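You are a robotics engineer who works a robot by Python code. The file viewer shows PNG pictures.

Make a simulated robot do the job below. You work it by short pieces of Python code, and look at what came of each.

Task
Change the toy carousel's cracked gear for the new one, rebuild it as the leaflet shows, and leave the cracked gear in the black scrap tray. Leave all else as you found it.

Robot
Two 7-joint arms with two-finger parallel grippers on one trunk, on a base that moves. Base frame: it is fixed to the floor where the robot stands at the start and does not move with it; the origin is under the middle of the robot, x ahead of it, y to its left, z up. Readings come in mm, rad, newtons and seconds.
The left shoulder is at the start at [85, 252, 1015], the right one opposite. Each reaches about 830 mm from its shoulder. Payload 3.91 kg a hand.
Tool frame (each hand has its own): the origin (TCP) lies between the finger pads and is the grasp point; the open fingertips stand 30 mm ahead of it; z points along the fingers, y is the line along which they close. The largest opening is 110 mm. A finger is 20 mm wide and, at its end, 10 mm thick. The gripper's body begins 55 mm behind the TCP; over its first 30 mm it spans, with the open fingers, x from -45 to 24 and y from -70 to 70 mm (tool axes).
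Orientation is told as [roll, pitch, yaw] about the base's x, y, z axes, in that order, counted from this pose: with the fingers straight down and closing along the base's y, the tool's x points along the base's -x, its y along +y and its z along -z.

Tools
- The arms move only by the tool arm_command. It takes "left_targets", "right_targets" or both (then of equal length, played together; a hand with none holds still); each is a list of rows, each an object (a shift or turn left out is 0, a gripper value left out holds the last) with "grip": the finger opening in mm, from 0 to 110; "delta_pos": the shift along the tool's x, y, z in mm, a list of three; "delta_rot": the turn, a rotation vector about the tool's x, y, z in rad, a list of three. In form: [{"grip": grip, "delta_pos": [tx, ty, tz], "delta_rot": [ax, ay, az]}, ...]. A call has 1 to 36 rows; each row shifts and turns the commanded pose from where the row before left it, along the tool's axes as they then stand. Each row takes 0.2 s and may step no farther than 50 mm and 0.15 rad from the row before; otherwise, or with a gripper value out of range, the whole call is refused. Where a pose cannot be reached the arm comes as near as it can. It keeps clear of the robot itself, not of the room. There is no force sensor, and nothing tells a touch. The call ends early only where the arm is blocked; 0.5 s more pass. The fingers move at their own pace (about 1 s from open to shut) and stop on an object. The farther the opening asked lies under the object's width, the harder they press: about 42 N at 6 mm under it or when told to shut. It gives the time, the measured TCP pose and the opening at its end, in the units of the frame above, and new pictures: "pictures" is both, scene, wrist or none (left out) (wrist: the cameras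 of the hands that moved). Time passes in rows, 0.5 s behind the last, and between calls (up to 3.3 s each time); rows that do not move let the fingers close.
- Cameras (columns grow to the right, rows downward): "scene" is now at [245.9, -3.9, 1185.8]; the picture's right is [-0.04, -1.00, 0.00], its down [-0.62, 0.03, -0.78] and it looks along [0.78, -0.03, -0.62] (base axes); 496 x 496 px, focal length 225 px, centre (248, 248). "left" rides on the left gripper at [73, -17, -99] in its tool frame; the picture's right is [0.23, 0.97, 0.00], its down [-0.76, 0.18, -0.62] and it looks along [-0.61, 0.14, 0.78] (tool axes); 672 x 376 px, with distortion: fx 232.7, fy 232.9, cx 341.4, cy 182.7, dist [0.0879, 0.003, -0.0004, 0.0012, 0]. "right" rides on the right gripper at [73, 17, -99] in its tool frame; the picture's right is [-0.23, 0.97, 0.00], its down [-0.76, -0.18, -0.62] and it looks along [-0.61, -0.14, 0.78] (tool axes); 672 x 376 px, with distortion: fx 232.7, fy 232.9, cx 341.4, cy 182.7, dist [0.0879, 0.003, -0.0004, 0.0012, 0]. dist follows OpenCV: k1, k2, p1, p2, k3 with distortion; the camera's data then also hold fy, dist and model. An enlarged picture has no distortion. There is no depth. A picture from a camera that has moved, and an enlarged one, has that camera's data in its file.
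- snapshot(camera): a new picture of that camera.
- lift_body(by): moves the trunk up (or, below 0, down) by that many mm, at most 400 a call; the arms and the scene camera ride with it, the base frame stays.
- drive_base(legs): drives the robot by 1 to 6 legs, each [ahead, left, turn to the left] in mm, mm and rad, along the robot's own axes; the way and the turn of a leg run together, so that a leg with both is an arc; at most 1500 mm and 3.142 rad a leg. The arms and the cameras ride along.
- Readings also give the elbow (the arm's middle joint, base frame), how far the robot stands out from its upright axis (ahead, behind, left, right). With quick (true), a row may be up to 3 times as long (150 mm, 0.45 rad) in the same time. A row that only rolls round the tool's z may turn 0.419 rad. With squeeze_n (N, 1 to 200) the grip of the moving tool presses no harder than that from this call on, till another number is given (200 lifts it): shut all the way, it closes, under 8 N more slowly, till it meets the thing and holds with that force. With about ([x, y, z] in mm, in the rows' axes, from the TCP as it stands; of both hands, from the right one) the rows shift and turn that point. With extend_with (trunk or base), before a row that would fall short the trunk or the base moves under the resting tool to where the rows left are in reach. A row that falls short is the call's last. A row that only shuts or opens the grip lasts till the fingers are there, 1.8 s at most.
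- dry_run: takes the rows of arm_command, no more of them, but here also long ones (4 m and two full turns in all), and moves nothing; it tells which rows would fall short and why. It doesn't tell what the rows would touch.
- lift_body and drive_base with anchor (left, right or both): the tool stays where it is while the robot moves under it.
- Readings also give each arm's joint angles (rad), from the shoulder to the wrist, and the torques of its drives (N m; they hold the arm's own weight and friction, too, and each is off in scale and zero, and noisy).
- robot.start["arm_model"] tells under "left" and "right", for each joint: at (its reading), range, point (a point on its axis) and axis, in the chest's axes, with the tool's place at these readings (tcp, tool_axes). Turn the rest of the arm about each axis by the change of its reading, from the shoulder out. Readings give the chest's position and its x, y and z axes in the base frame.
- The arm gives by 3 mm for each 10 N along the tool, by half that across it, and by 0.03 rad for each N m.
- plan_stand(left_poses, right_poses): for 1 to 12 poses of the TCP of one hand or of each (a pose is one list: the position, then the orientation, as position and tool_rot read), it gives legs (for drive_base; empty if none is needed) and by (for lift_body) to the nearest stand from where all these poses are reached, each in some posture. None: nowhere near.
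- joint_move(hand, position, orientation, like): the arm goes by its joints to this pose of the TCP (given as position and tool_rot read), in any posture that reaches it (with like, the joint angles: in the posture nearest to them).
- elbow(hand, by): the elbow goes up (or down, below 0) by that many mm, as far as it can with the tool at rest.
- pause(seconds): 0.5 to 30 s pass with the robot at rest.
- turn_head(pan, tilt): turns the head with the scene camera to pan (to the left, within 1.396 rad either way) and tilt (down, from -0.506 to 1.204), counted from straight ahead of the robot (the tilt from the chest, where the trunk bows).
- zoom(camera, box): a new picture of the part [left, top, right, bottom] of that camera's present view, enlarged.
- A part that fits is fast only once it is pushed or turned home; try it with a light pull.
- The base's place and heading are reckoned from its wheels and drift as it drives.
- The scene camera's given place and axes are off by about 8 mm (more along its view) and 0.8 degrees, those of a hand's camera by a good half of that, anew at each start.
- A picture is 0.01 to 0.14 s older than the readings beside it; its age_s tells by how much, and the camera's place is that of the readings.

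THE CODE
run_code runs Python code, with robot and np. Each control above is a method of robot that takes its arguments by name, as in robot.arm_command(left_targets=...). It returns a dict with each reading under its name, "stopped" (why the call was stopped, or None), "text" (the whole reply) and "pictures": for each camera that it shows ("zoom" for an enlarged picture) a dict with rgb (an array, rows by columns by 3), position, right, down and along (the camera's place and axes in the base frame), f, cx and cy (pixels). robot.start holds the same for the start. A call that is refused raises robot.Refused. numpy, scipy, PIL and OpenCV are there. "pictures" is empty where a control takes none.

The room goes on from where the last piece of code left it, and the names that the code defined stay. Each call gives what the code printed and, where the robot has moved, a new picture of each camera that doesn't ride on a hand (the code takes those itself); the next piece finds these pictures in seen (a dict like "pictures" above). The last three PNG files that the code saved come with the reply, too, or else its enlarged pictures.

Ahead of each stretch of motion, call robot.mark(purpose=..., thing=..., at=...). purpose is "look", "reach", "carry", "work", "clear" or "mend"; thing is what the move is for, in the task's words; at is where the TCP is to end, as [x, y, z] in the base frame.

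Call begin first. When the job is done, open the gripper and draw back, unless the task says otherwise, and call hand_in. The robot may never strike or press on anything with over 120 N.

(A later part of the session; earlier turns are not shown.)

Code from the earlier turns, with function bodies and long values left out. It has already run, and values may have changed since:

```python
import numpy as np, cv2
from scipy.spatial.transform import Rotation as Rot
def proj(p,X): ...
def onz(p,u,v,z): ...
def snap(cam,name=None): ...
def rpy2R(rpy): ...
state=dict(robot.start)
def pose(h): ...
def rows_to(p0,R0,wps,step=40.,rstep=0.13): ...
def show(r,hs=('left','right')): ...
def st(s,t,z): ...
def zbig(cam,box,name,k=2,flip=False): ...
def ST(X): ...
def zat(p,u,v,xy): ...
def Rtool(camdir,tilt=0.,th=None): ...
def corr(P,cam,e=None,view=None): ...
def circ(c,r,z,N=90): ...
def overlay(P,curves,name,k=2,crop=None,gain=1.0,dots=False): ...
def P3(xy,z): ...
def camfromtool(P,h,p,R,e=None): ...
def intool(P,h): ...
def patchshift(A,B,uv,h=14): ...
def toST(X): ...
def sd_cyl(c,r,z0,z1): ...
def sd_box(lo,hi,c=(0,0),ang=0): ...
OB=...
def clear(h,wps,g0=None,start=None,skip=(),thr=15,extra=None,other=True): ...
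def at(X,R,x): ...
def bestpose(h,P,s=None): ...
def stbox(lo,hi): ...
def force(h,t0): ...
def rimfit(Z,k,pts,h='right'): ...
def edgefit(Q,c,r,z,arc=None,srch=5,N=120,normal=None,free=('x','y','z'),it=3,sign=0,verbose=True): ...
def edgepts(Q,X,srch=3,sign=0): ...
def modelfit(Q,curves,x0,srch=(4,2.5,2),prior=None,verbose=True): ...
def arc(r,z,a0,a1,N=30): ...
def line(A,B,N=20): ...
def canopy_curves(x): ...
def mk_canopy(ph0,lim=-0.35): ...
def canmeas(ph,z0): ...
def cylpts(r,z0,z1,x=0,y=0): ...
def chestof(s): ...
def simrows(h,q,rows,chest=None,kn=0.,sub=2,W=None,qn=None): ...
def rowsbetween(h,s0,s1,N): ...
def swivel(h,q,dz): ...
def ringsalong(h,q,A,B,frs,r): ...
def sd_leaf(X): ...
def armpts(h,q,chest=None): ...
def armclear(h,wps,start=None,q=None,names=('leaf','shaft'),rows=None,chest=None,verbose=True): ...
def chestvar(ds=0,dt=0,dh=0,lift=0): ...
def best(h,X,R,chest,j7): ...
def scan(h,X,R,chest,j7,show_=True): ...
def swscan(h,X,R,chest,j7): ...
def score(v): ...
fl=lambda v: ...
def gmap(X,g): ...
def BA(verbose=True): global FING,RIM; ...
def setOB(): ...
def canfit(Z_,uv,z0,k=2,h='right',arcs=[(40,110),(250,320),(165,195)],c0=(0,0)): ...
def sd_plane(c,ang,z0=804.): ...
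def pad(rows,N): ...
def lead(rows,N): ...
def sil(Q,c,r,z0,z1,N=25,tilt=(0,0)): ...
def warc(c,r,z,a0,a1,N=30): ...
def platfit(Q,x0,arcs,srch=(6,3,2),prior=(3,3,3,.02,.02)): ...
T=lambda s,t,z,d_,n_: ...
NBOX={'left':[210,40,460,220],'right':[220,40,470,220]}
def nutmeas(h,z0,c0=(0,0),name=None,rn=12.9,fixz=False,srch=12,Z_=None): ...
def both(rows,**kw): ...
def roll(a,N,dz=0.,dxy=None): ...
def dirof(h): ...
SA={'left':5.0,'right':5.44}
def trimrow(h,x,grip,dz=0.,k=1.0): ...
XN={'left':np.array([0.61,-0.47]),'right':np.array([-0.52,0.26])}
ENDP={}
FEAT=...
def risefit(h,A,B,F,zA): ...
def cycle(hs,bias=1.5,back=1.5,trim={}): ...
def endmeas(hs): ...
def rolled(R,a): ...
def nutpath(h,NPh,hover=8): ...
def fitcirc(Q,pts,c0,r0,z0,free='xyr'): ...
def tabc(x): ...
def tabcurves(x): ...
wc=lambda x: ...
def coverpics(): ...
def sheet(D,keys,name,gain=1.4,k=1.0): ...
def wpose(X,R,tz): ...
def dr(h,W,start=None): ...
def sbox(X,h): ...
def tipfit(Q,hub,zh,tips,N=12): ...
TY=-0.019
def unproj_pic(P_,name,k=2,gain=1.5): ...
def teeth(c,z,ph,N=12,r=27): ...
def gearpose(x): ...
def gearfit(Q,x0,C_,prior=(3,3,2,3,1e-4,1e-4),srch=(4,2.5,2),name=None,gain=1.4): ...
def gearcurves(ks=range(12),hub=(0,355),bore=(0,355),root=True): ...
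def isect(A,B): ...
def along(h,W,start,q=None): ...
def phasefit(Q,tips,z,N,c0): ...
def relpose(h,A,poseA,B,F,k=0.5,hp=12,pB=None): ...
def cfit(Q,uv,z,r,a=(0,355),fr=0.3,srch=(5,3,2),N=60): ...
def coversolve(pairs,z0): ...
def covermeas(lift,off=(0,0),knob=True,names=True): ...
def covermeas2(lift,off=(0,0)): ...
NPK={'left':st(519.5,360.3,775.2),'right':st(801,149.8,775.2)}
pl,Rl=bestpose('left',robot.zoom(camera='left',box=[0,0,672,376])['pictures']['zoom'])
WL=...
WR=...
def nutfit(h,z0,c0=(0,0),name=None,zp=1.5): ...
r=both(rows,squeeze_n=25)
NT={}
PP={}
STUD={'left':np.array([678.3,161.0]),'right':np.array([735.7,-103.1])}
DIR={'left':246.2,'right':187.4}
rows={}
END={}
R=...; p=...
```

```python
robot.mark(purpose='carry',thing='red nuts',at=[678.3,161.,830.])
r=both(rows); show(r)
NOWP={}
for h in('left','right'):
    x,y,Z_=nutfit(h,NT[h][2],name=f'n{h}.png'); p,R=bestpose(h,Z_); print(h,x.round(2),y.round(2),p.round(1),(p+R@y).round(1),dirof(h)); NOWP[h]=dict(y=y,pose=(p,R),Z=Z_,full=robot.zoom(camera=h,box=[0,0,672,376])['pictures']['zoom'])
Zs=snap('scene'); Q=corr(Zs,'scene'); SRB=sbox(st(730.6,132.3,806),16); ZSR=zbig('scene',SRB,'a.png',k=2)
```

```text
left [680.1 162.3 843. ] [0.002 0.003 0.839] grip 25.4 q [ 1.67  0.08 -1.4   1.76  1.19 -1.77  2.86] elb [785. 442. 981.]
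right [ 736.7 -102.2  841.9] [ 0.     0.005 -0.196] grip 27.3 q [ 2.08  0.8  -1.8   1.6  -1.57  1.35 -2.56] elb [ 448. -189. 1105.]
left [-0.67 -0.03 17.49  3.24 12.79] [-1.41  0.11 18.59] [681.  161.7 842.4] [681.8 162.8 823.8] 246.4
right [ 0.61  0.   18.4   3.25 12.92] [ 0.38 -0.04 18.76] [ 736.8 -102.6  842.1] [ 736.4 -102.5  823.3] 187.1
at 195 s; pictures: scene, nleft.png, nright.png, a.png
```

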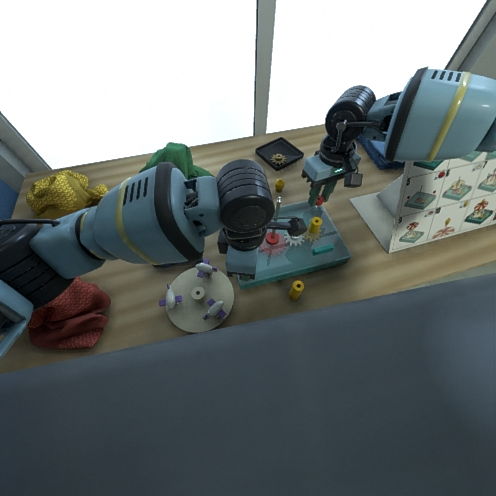

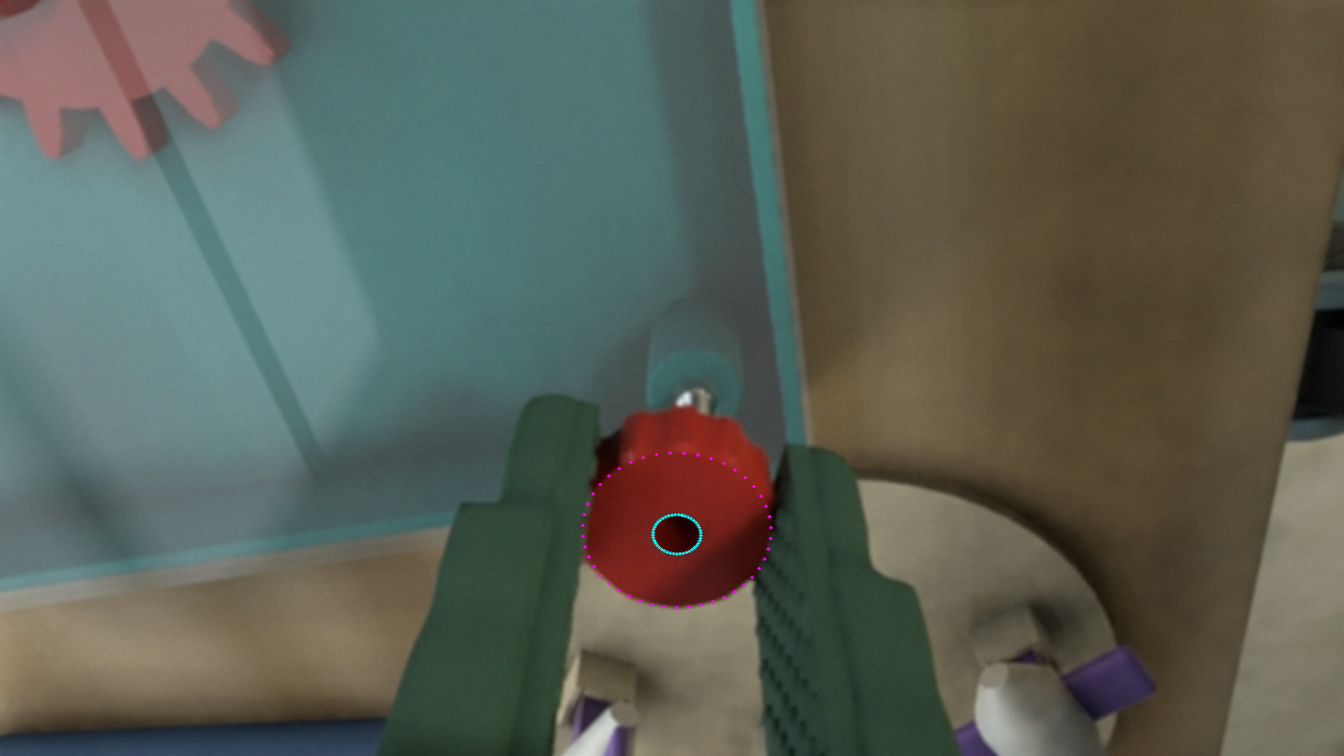

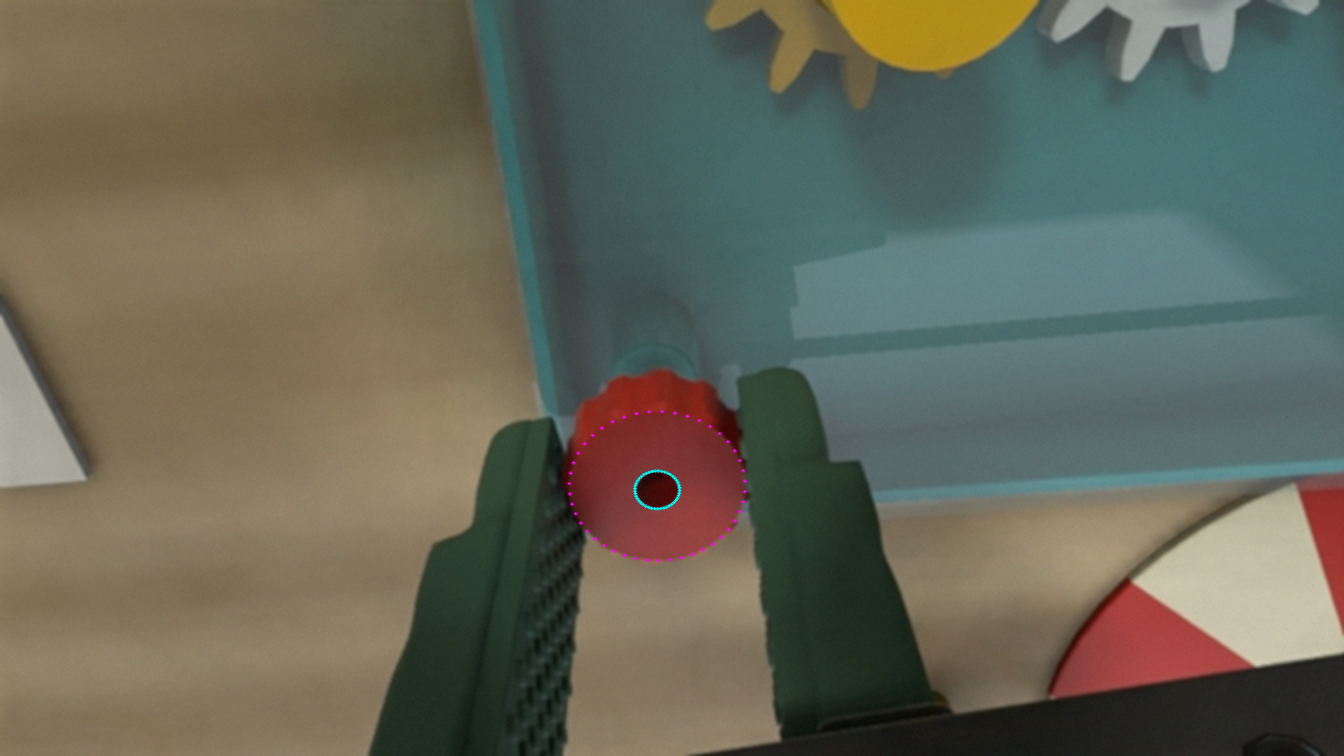

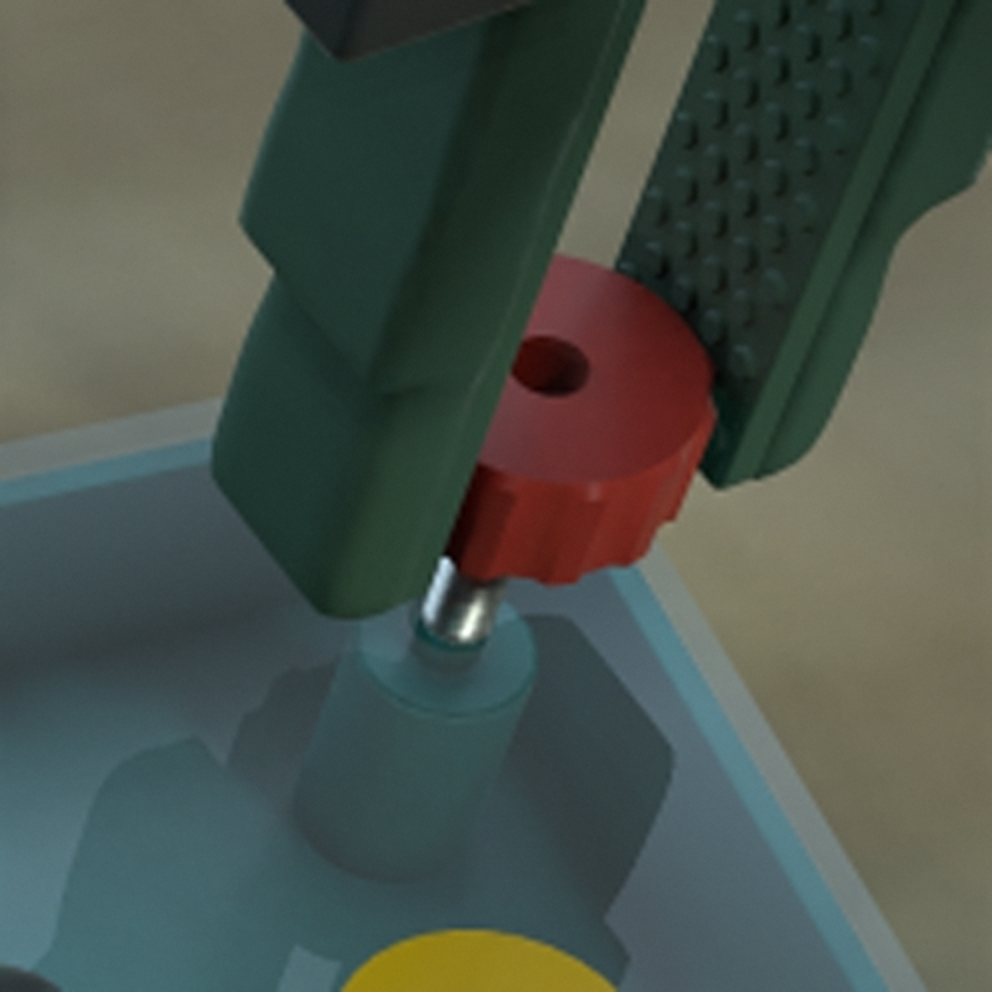

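```python
def postfit(h,Z_,p,R,c0,span=80,name=None,extra=()):
    Q=camfromtool(Z_,h,p,R); v=np.array(Q['position'])[:2]-c0[:2]; a0=np.degrees(np.arctan2(v[1],v[0]))
    im=cv2.GaussianBlur(Q['rgb'].astype(np.float32),(0,0),0.8); g=lambda U:cv2.remap(im,U[:,0:1].astype(np.float32)-.5,U[:,1:2].astype(np.float32)-.5,cv2.INTER_LINEAR)[:,0]; best=None
    for dx in np.arange(-2.6,2.61,0.2):
        for dy in np.arange(-2.6,2.61,0.2):
            c=np.array([c0[0]+dx,c0[1]+dy,788.6]); d=g(proj(Q,arc(7.5,0,a0-span,a0+span,40)+c))-g(proj(Q,arc(8.3,0,a0-span,a0+span,40)+c)); s_=np.mean(np.clip(d[:,1]+d[:,2]-d[:,0],-10,12))
            if best is None or s_>best[0]: best=(s_,c)
    x=modelfit(Q,lambda x:[arc(7.9,788.6,a0-span,a0+span,50)+[x[0],x[1],0]],best[1][:2],srch=(1.5,1.5),prior=[1,1],verbose=False)
    if name: overlay(Q,[circ(x,7.9,788.6),circ(x,7.9,766)]+list(extra),name,dots=True,gain=1.6,k=4,crop=(1000,500,1700,1300))
    return x
for h,sp in(('left',95),('right',55)):
    D=NOWP[h]; p,R=D['pose']; x=postfit(h,D['Z'],p,R,STUD[h],span=sp,name=f'p{h}.png'); y=NT[h] if h=='left' else (NT[h]+D['y'])/2
    nb=p+R@(y+[0,0,16]); print(h,'post',x.round(2),'nut bottom',nb.round(2),'offset',(nb[:2]-x).round(2)); D['post']=x; D['off']=nb[:2]-x
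QS=corr(ZSR,'scene'); cp,_=cfit(QS,(448,657),788.6,7.9,a=(110,260)); 
for z in(823.3,823.8): 
    cn_,_=cfit(QS,(549,366),z,3.3); print('scene: post',cp.round(2),'nut',cn_.round(2),'offset',(cn_-cp).round(2))
overlay(QS,[circ(cp,7.9,788.6),circ(cn_,3.3,z)],'a.png',dots=True)
print('view dirs: scene',((cp-QS['position'])/np.linalg.norm(cp-QS['position'])).round(2))
```

```text
left post [678.1  161.03] nut bottom [681.39 162.09 808.94] offset [3.29 1.06]
right post [ 737.12 -103.71] nut bottom [ 736.15 -102.44  807.5 ] offset [-0.98  1.26]
scene: post [ 736.79 -104.2   788.6 ] nut [ 735.93 -103.66  823.3 ] offset [-0.85  0.54 34.7 ]
scene: post [ 736.79 -104.2   788.6 ] nut [ 735.66 -103.22  823.8 ] offset [-1.12  0.99 35.2 ]
view dirs: scene [ 0.36 -0.6  -0.72]
at 195 s; pictures: pleft.png, pright.png, a.png
```

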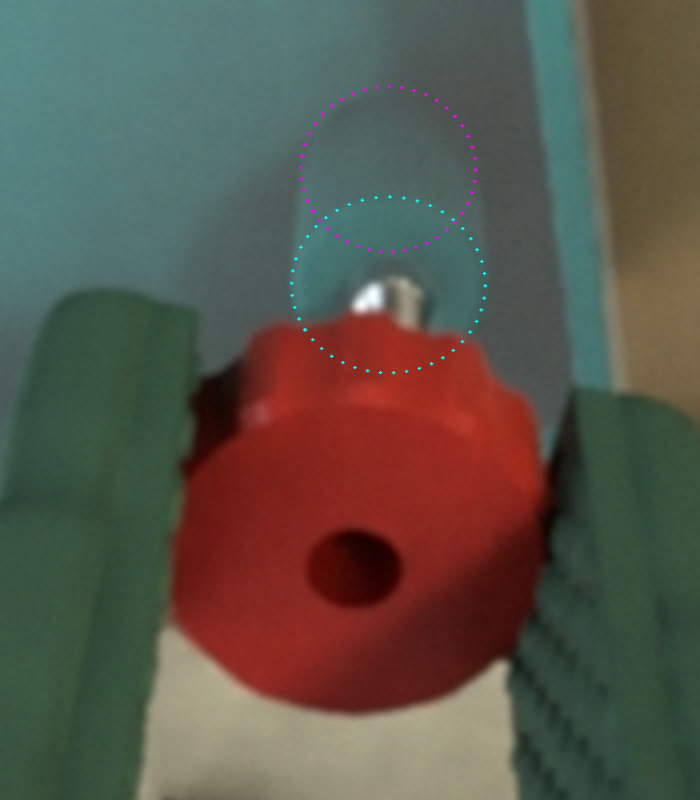

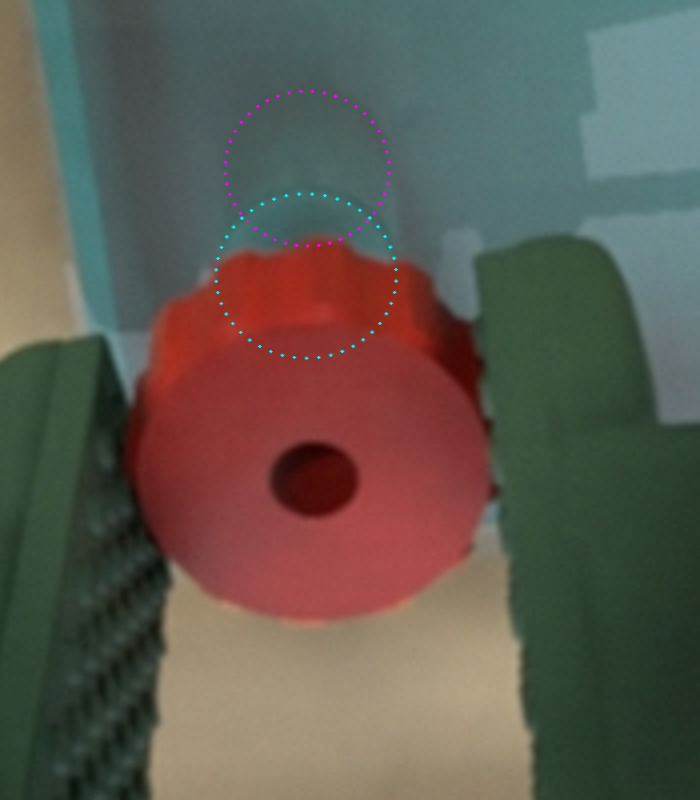

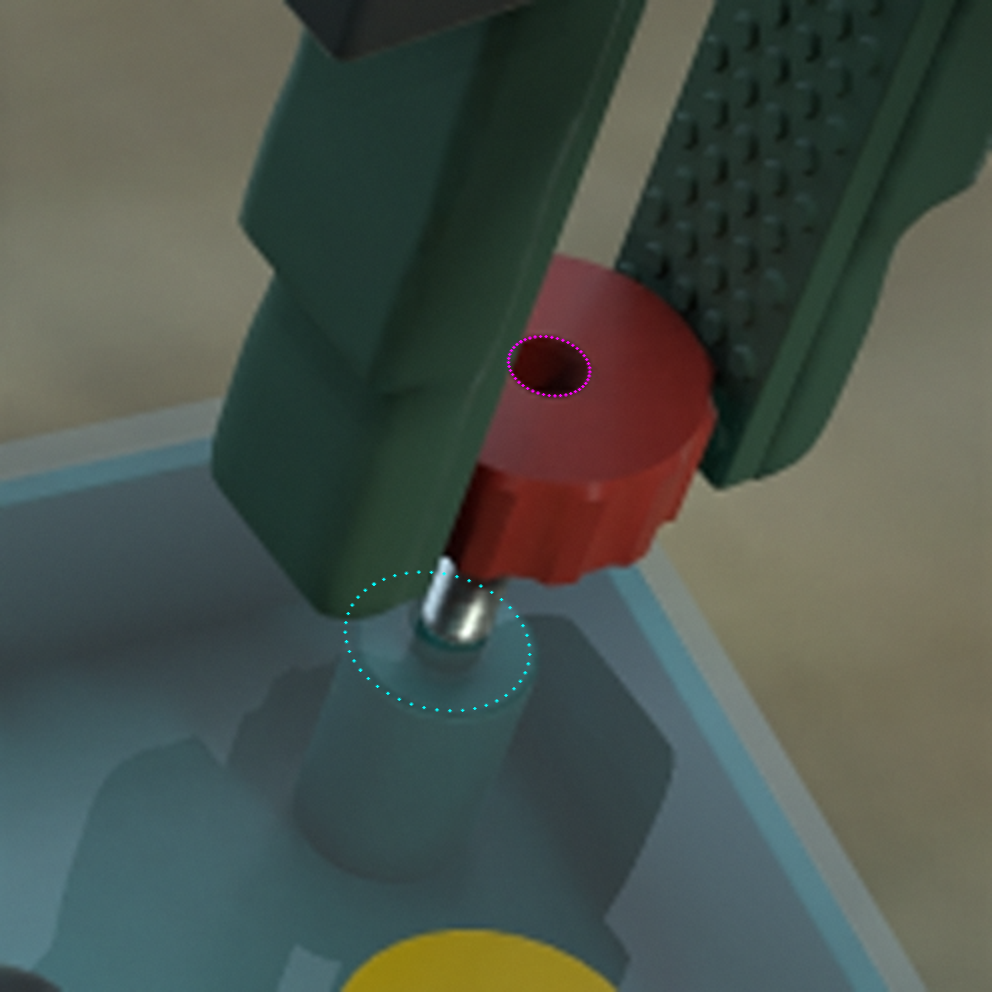

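```python
cp,e=fitcirc(QS,np.array([(361,645),(372,680),(405,708),(455,718),(505,705),(532,678),(536,650),(522,620)])/2,cp,7.9,788.6,'xy'); print(cp,e)
for z in(823.3,823.8,824.3):
    cn_=onz(QS,549/2,366/2,z); d=(cn_-cp[:3])[:2]; print(z,d.round(2),'across',(d@[0.857,0.515]).round(2))
FEAT['right']=[f for f in FEAT['right'] if f[0] not in((738,25),(715,78))]+[((466,205),790),((286,243),760)]
for h in('left','right'):
    D=NOWP[h]; out=[]
    for i,zA in((0,811.6),(1,812.4)):
        A,sA=ENDP[h][i]; pA,RA=np.array(sA[h+'_position']),rpy2R(sA[h+'_tool_rot']); k=672/1008
        QA_=camfromtool(A,h,pA,RA); x,_=nutmeas(h,pA[2]-zA,fixz=True,Z_=A) 
        B=ENDP[h][-1]; pM,RM=relpose(h,A,(pA,RA),B[0],FEAT[h],k=k,hp=9)
        # carry the features through the lifted picture
        QM=camfromtool(B[0],h,pM,RM); F2=[(tuple(proj(QM,onz(QA_,u*k,v*k,z))),z) for (u,v),z in FEAT[h]]
        pB,RB=relpose(h,B[0],(pM,RM),D['full'],F2,k=1,hp=9)
        y=NT[h] if h=='left' else (NT[h]+D['y'])/2
        print(h,i,'axis',(pA+RA@x[:3]).round(2),'nut bottom',(pB+RB@(y+[0,0,16])).round(2),'off',((pB+RB@(y+[0,0,16]))-(pA+RA@x[:3]))[:2].round(2),'in tool then',x[:3].round(2))
```

```text
[ 735.796 -104.234  788.6      7.9  ] 0.27
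823.3 [0.15 0.57] across 0.42
823.8 [-0.12  1.02] across 0.42
824.3 [-0.39  1.47] across 0.42
n 9 shift [-0.014  0.029  6.509] rot [-0.01  -0.003 -0.004] rms 0.53
n 10 shift [2.343 1.754 3.685] rot [-0.008 -0.008  0.004] rms 4.1
left 0 axis [678.75 161.14 811.6 ] nut bottom [682.77 162.64 805.91] off [4.02 1.5 ] in tool then [ 0.71 -0.06 17.6 ]
n 10 shift [-0.067  0.121  6.863] rot [-0.003  0.004 -0.008] rms 0.35
n 10 shift [2.463 1.605 4.142] rot [-0.005 -0.007  0.004] rms 1.14
left 1 axis [678.85 162.09 812.4 ] nut bottom [681.53 162.04 810.51] off [ 2.68 -0.05] in tool then [-1.26  0.28 20.6 ]
n 10 shift [-0.378 -0.274  8.595] rot [ 0.003 -0.003  0.001] rms 1.15
n 11 shift [0.253 0.795 6.633] rot [-0.001  0.004 -0.006] rms 1.19
right 0 axis [ 735.54 -102.75  811.6 ] nut bottom [ 734.82 -101.85  808.85] off [-0.71  0.9 ] in tool then [-0.31 -0.12 16.6 ]
n 11 shift [-0.158 -0.114  5.473] rot [ 0.002 -0.007 -0.003] rms 0.78
n 11 shift [0.297 0.809 6.513] rot [-0.001  0.004 -0.006] rms 1.21
right 1 axis [ 736.24 -104.29  812.4 ] nut bottom [ 735.88 -103.41  808.01] off [-0.36  0.88] in tool then [-0.22 -0.02 18.2 ]
at 195 s; pictures: none, as the robot has not moved
```

```python
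def wrow(h,d,R=None,**kw):
    R=pose(h)[1] if R is None else R; return dict(delta_pos=fl(R.T@np.array(d,float)),**kw)
r=both({'left':[wrow('left',[-3.2,-0.9,-2.8])],'right':[wrow('right',[0.4,-1.05,-2.0])]}); show(r)
def studmeas(spans=(('left',80),('right',45))):
    for h,sp in spans:
        x,y,Z_=nutfit(h,NT[h][2]); p,R=bestpose(h,Z_); D=dict(y=y,pose=(p,R),Z=Z_,full=robot.zoom(camera=h,box=[0,0,672,376])['pictures']['zoom']); old=NOWP[h]
        xp=postfit(h,Z_,p,R,old['post'],span=sp,name=f'p{h}.png'); nb=p+R@(x[:3]+[0,0,16]); print(h,x.round(2),'post',xp.round(2),'nut bottom',nb.round(2),'offset',(nb[:2]-xp).round(2)); D['post']=xp
        A,sA=ENDP[h][0]; pA,RA=np.array(sA[h+'_position']),rpy2R(sA[h+'_tool_rot']); QA_=camfromtool(A,h,pA,RA); k=672/1008
        QM=camfromtool(old['full'],h,*old['pose']); F2=[(tuple(proj(QM,onz(QA_,u*k,v*k,z))),z) for (u,v),z in FEAT[h]]
        pB,RB=relpose(h,old['full'],old['pose'],D['full'],F2,k=1,hp=9); print('   moved',((pB+RB@(x[:3]+[0,0,16]))-(old['pose'][0]+old['pose'][1]@(NT[h]+[0,0,16]))).round(2))
        NOWP[h]=D
studmeas()
ZSR=zbig('scene',SRB,'a.png',k=2)
```

```text
left [676.9 159.9 840.9] [0.001 0.005 0.836] grip 25.4 q [ 1.67  0.07 -1.4   1.76  1.19 -1.77  2.86] elb [790. 445. 981.]
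right [ 735.6 -103.6  839.4] [ 0.     0.006 -0.196] grip 27.3 q [ 2.08  0.8  -1.8   1.6  -1.58  1.34 -2.56] elb [ 452. -189. 1101.]
left [-0.67 -0.04 17.49  3.24 12.79] post [677.62 160.36] nut bottom [677.61 160.22 806.4 ] offset [-0.01 -0.15]
n 8 shift [-1.637 -3.114 -4.384] rot [ 0.004 -0.003  0.004] rms 0.52
   moved [-2.42 -2.31 -4.38]
right [ 0.61  0.   18.4   3.25 12.92] post [ 735.86 -103.88] nut bottom [ 734.87 -103.04  805.05] offset [-0.99  0.85]
n 9 shift [-0.155 -0.322 -1.962] rot [-0.001 -0.    -0.002] rms 0.2
   moved [-0.19 -0.29 -1.96]
at 196 s; pictures: scene, pleft.png, pright.png, a.png
```

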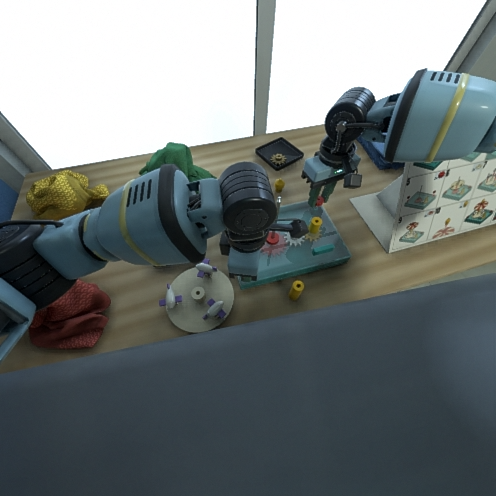

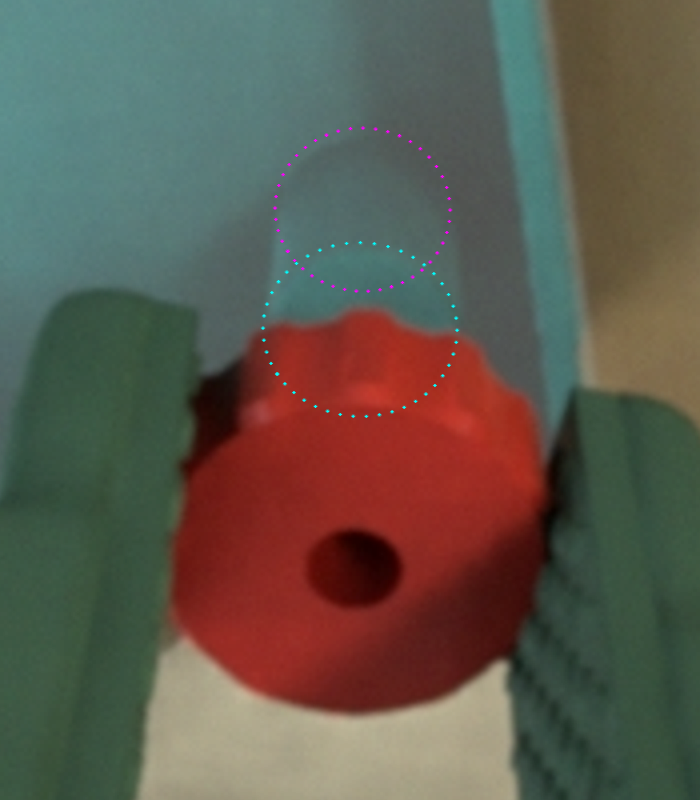

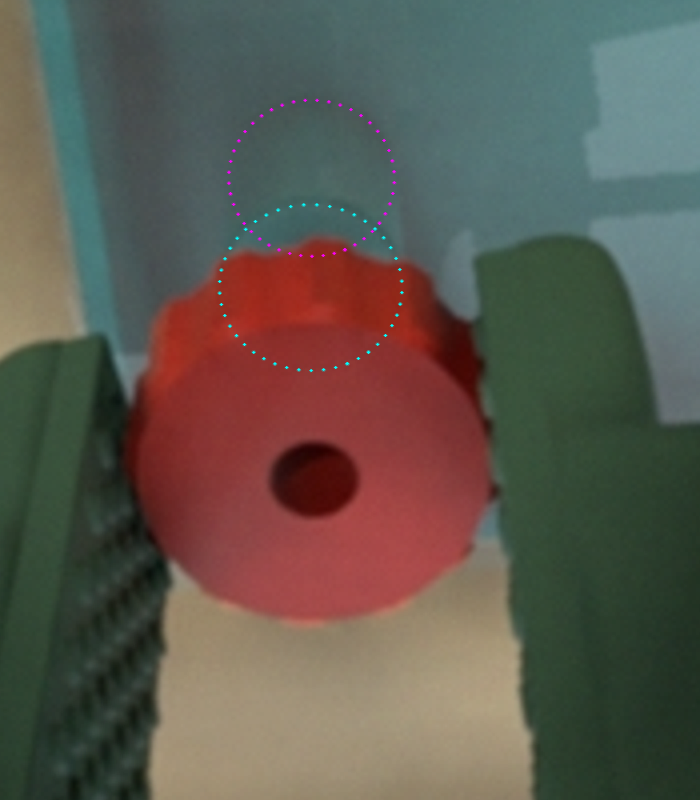

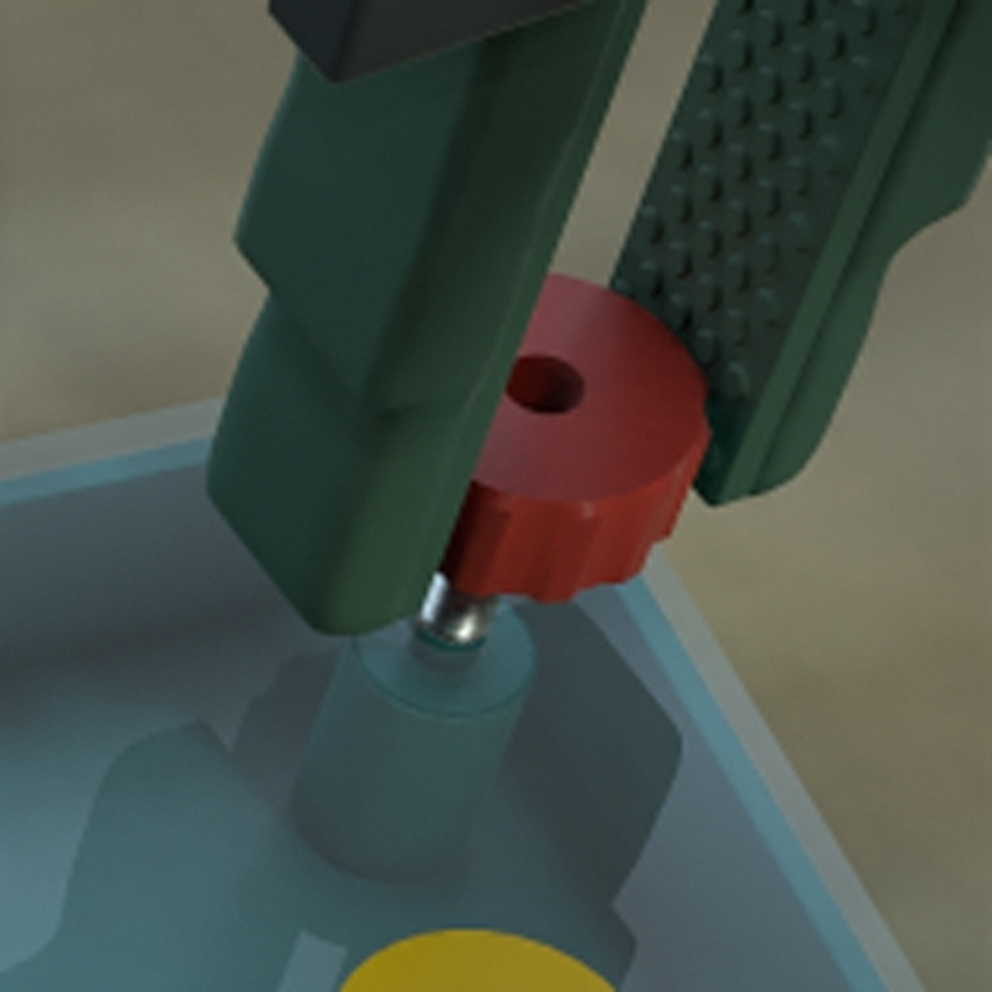

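```python
TB0={h:list(state[h+'_joint torques']) for h in('left','right')}
rows={'left':[wrow('left',[-0.1,0.3,-1.5])]+[wrow('left',[0,0,-3.0])]*3,'right':[wrow('right',[0.55,-0.75,-0.6])]+[wrow('right',[0,0,-3.0])]*3}
r=both(rows); show(r)
def nstate(hs=('left','right'),tag=None):
    for h in hs:
        x,y,Z_=nutfit(h,NT[h][2],name=f'n{h}.png'); p,R=bestpose(h,Z_); print(h,x.round(2),y.round(2),'tcp',p.round(1),'top',(p+R@x[:3]).round(1),'F',force(h,TB0[h]),'t7',state[h+'_joint torques'][6],'dir',dirof(h))
        HIST[h].append(dict(x=x,y=y,Z=Z_,pose=(p,R),state=dict(state),full=robot.zoom(camera=h,box=[0,0,672,376])['pictures']['zoom']))
HIST={'left':[],'right':[]}
nstate(); ZSR=zbig('scene',SRB,'a.png',k=2)
```

```text
left [677.8 159.  831.7] [-0.001  0.005  0.835] grip 25.4 q [ 1.67  0.08 -1.42  1.76  1.18 -1.74  2.86] elb [787. 444. 977.]
right [ 736.5 -103.7  832.3] [-0.001 -0.001 -0.197] grip 27.3 q [ 2.06  0.8  -1.8   1.59 -1.59  1.33 -2.56] elb [ 450. -189. 1097.]
left [-0.66 -0.04 17.49  3.24 12.82] [-1.12  0.05 18.22] tcp [677.4 159.5 830.8] top [677.9 159.9 813.3] F [-0.5 -2.6 -5.6] t7 0.0 dir 246.1
right [ 0.68  0.01 18.4   3.25 12.94] [ 0.6  -0.   18.54] tcp [ 736.5 -103.9  831.6] top [ 735.8 -103.8  813.2] F [ 1.5 -1.4 -2.7] t7 0.25 dir 187.0
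at 197 s; pictures: scene, nleft.png, nright.png, a.png
```

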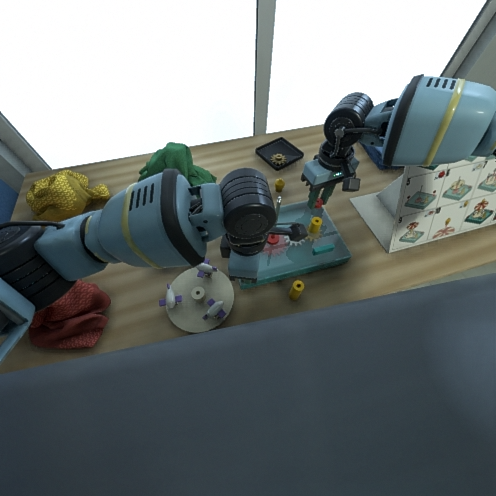

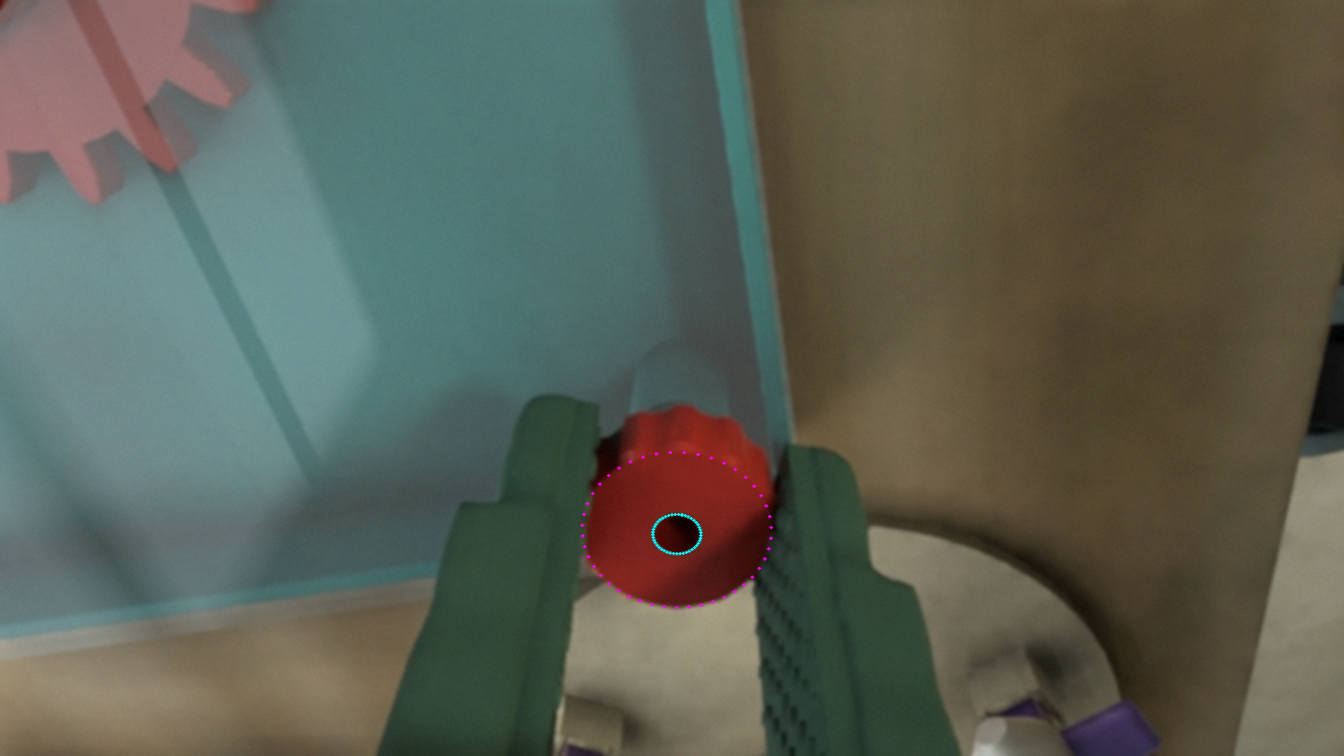

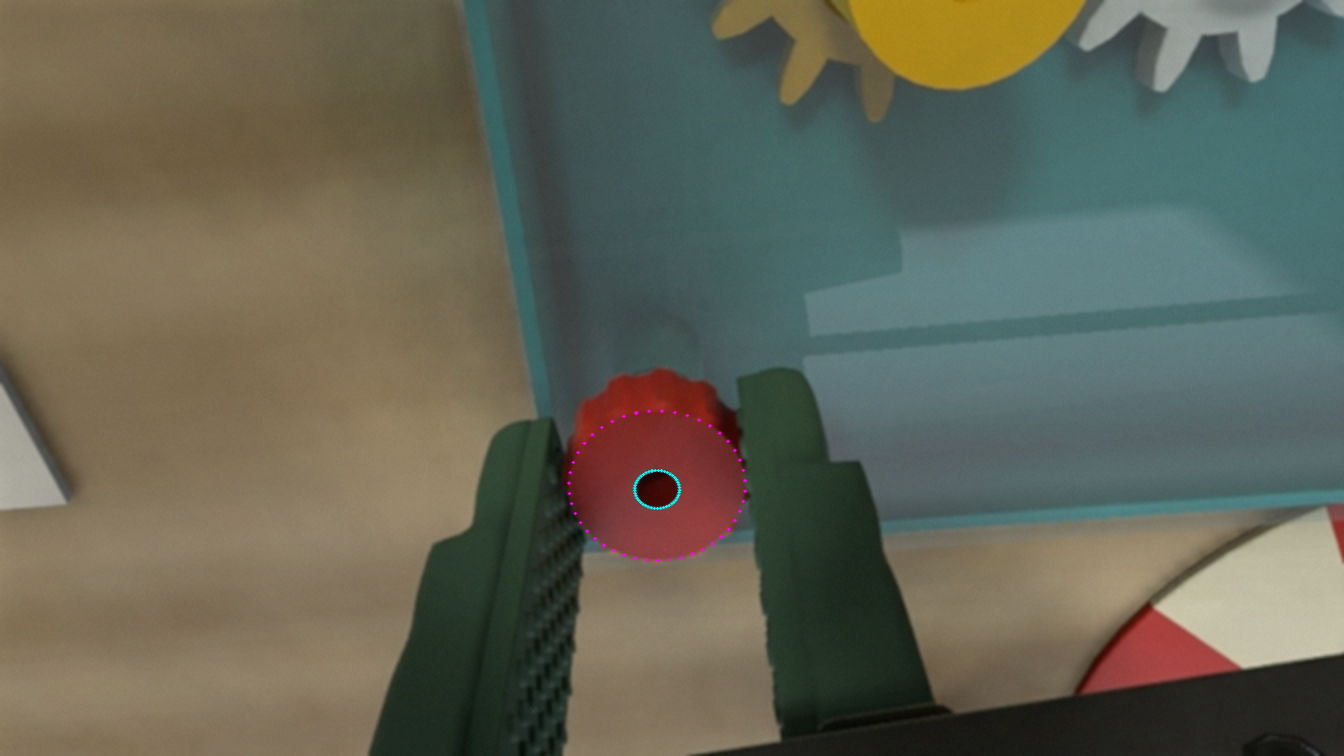

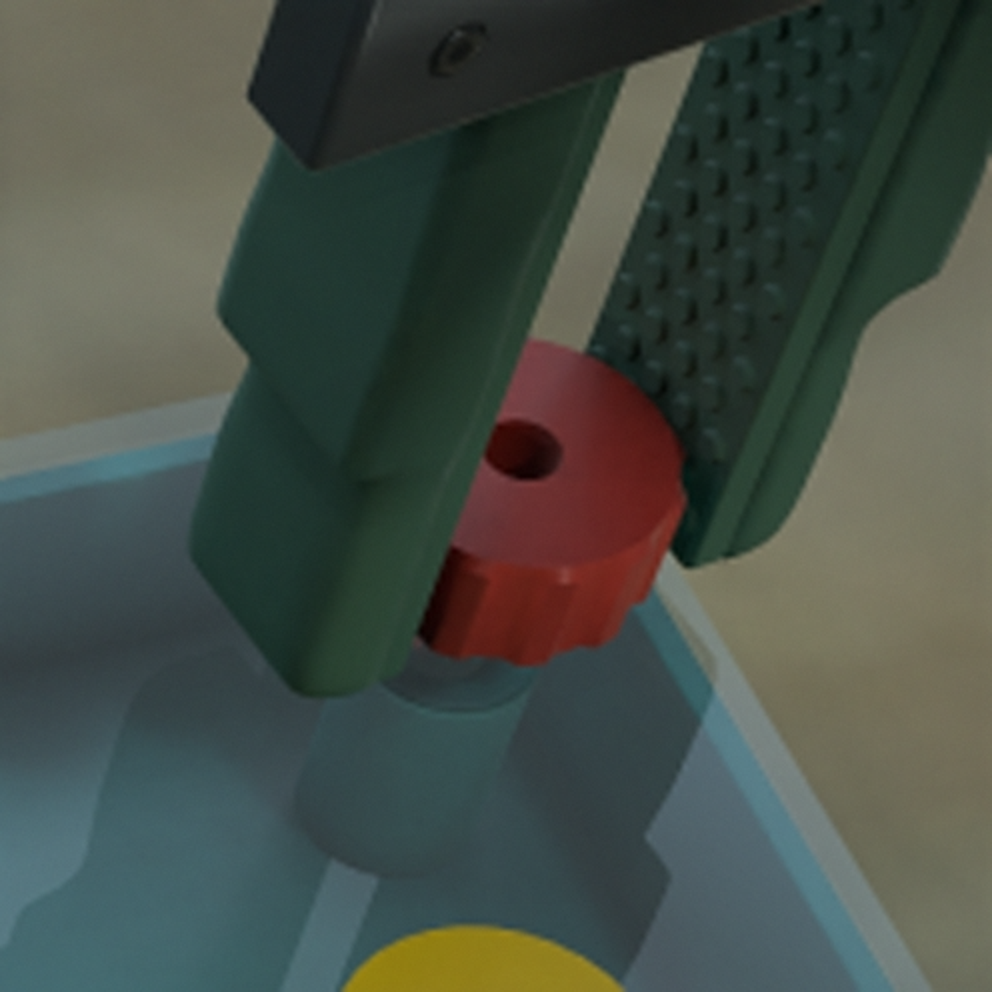

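```python
def rollc(a,N,dz=0.,c=(0,0)):
    c=np.array([c[0],c[1],0.]); d=c-Rot.from_rotvec([0,0,a/N]).apply(c)
    return [dict(delta_pos=[float(d[0]),float(d[1]),dz/N],delta_rot=[0,0,a/N]) for i in range(N)]
def nutRz(name=None):
    Z_=robot.zoom(camera='scene',box=SRB)['pictures']['zoom']; Q=corr(Z_,'scene')
    # toy shift from the knob's rim and the base's corner in the same picture
    d=[patchshift(ZSR0['rgb'],Z_['rgb'],np.array(u)/2,h=14) for u in((470,940),(600,975),(370,975))]; d=np.mean([x for x,c in d if c>0.8],0)
    Q0=corr(ZSR0,'scene'); im=cv2.GaussianBlur(Z_['rgb'].astype(np.float32),(0,0),0.8); g=lambda U:cv2.remap(im,U[:,0:1].astype(np.float32)-.5,U[:,1:2].astype(np.float32)-.5,cv2.INTER_LINEAR)[:,0]; best=None
    for z in np.arange(803,816,0.1):
        for w in np.arange(-0.8,0.81,0.1):
            c=P3(cp[:2]+w*np.array([0.857,0.515]),z); A_=g(proj(Q0,arc(2.9,0,0,350,36)+c)+d); B_=g(proj(Q0,arc(3.7,0,0,350,36)+c)+d); s_=np.mean(np.minimum(B_.sum(1)-A_.sum(1),60))
            if best is None or s_>best[0]: best=(s_,z,w,c)
    if name:
        Z2=dict(Q0); Z2['rgb']=Z_['rgb']; Z2['cx']=Q0['cx']+d[0]; Z2['cy']=Q0['cy']+d[1]; overlay(Z2,[circ(best[3],3.3,best[1]),circ(cp,7.9,788.6)],name,dots=True)
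    print('nut R top z',round(best[1],2),'across',round(best[2],2),'score',round(best[0],1),'pic shift',d.round(1)); return best[1]
ZSR0=dict(QS); ZSR0.update({k:v for k,v in ZSR.items() if k=='rgb'}) if False else None
ZSR0=ZSR; cp,e=fitcirc(corr(ZSR0,'scene'),np.array([(388,689),(420,707),(460,714),(500,704),(526,684)])/2,cp,7.9,788.6,'xy'); print(cp,e); nutRz()
ON={'left':0.,'right':0.}
rows={'left':rollc(5.0,13,0.8,(-0.8,0)),'right':rollc(5.44,13,0.87+0.5,(0.6,0))}
robot.mark(purpose='work',thing='red nuts',at=[678.,161.,830.])
r=both(rows); show(r)
for h in ON: ON[h]+=SA[h]
nstate()
```

```text
[ 736.06 -104.26  788.6     7.9 ] 0.107
nut R top z 803.0 across -0.8 score 0.0 pic shift nan
left [677.1 159.5 830. ] [ 0.    -0.002  2.12 ] grip 25.4 q [ 1.99  0.07 -1.75  1.75  1.45 -1.41 -2.05] elb [ 808.  436. 1074.]
right [ 738.2 -103.7  830.5] [0.    0.008 0.642] grip 27.3 q [ 2.06  0.79 -1.8   1.59 -1.59  1.33  2.89] elb [ 451. -187. 1097.]
left [-0.69  0.01 17.49  3.26 12.82] [-1.35  0.14 18.46] tcp [677.7 159.2 829.6] top [677.4 159.8 812.2] F [ 3.3 -4.5 -5.3] t7 -0.04 dir 319.8
right [ 0.65 -0.04 18.4   3.26 13.01] [ 0.79  0.   18.15] tcp [ 737.3 -103.6  830.1] top [ 736.7 -104.1  811.7] F [ 3.5  0.5 -2.6] t7 0.33 dir 235.1
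at 200 s; pictures: scene, nleft.png, nright.png
```

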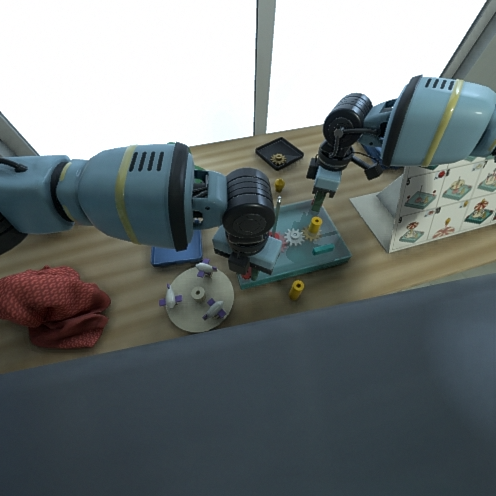

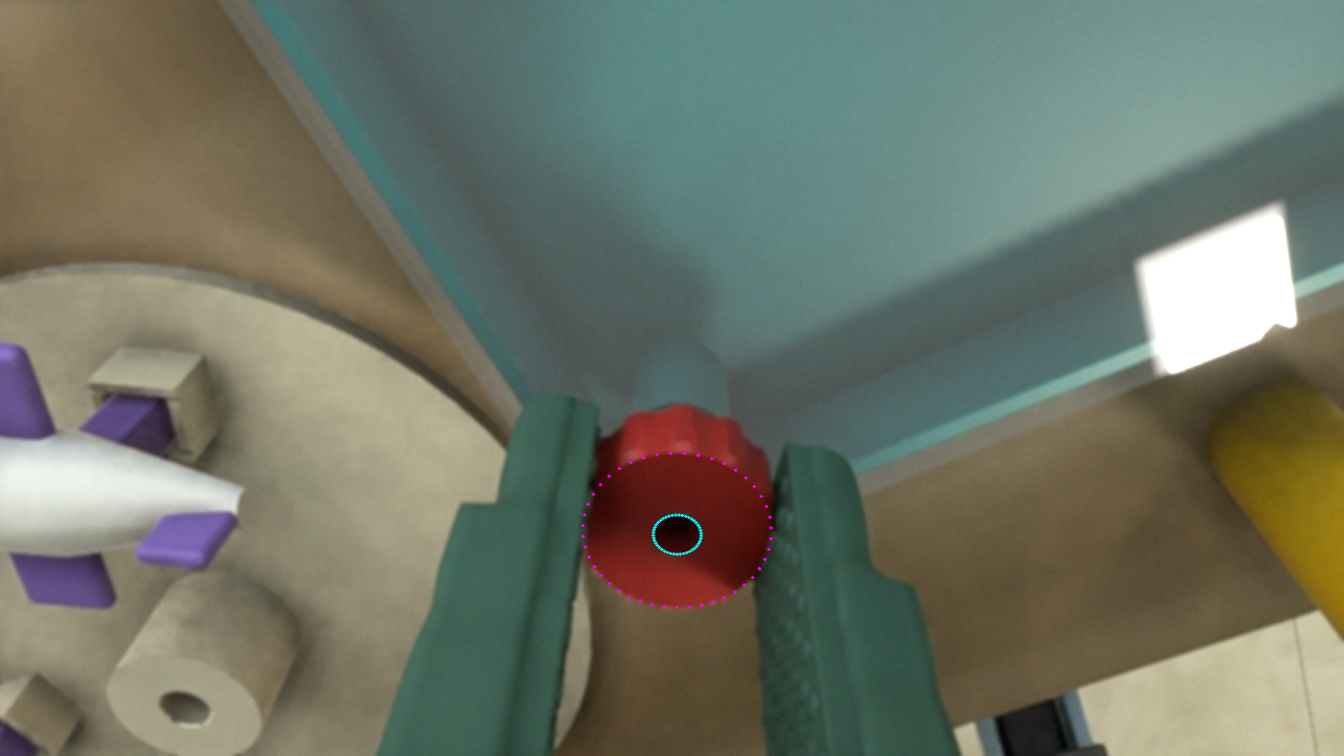

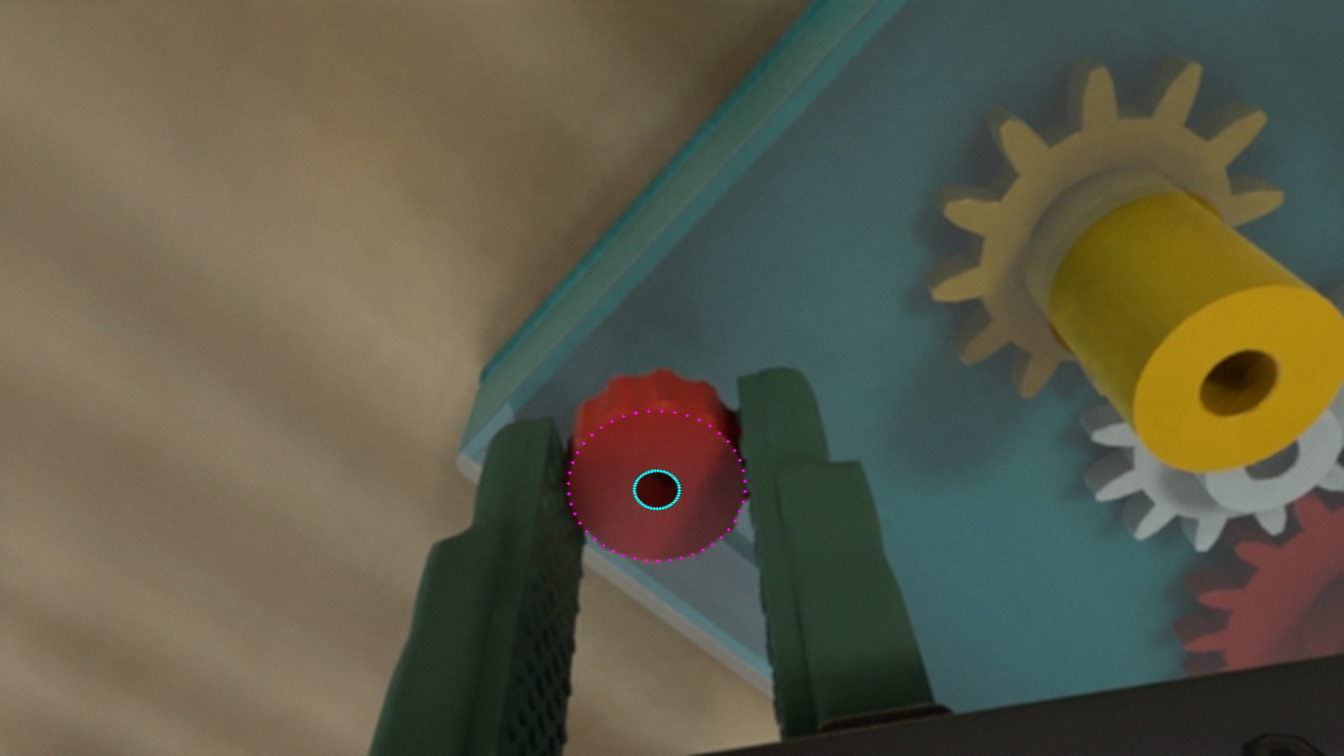

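```python
def nutRz(name=None):
    Z_=robot.zoom(camera='scene',box=SRB)['pictures']['zoom']; Q0=corr(ZSR0,'scene')
    ds=[patchshift(ZSR0['rgb'],Z_['rgb'],np.array(u)/2,h=14) for u in((400,868),(320,840),(560,935),(440,930))]; d=np.median([x for x,c in ds if c>0.75],0)
    im=cv2.GaussianBlur(Z_['rgb'].astype(np.float32),(0,0),0.8); g=lambda U:cv2.remap(im,U[:,0:1].astype(np.float32)-.5,U[:,1:2].astype(np.float32)-.5,cv2.INTER_LINEAR)[:,0]; best=None
    for z in np.arange(803,816,0.1):
        for w in np.arange(-0.8,0.81,0.1):
            c=P3(cp[:2]+w*np.array([0.857,0.515]),z); A_=g(proj(Q0,arc(2.9,0,0,350,36)+c)+d); B_=g(proj(Q0,arc(3.7,0,0,350,36)+c)+d); s_=np.mean(np.minimum(B_.sum(1)-A_.sum(1),60))
            if best is None or s_>best[0]: best=(s_,z,w,c)
    if name:
        Z2=dict(Q0); Z2['rgb']=Z_['rgb']; Z2['cx']=Q0['cx']+d[0]; Z2['cy']=Q0['cy']+d[1]; overlay(Z2,[circ(best[3],3.3,best[1]),circ(cp,7.9,788.6)],name,dots=True)
    print('nut R top z',round(best[1],2),'across',round(best[2],2),'score',round(best[0],1),'pic shift',d.round(1),[round(c,2) for x,c in ds]); return best[1]
print('start height',zat(corr(ZSR0,'scene'),521/2,450/2,cp))
rows={'left':[dict(grip=36)]+rollc(-5.0,13,-1.2,(-0.8,0)),'right':[dict(grip=36)]+rollc(-5.44,13,-0.3,(0.6,0))}
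r=both(rows); show(r)
nstate(); nutRz('a.png')
```

```text
start height (np.float64(812.6), 0.2)
left [676.2 161.1 829.3] [0.001 0.001 0.838] grip 36.4 q [ 1.67  0.08 -1.44  1.75  1.19 -1.73  2.86] elb [787. 447. 980.]
right [ 737.8 -103.4  829.5] [-0.001  0.003 -0.19 ] grip 35.8 q [ 2.07  0.79 -1.82  1.58 -1.58  1.31 -2.56] elb [ 454. -187. 1097.]
left [-0.95 -0.49 17.49  3.26 12.94] [-0.84 -0.51 17.38] tcp [676.9 160.3 828.6] top [677.9 160.7 811.1] F [ 0.6 -1.5 -0.6] t7 0.0 dir 246.3
right [ 1.36 -0.47 18.4   3.27 13.09] [ 1.96 -0.31 17.41] tcp [ 737.6 -103.2  829.6] top [ 736.1 -103.4  811.2] F [-0.2 -0.3  0.6] t7 0.34 dir 187.4
nut R top z 811.0 across -0.4 score 60.0 pic shift [-2.9  2.3] [0.9, 0.8, 1.0, 1.0]
at 204 s; pictures: scene, nleft.png, nright.png, a.png
```

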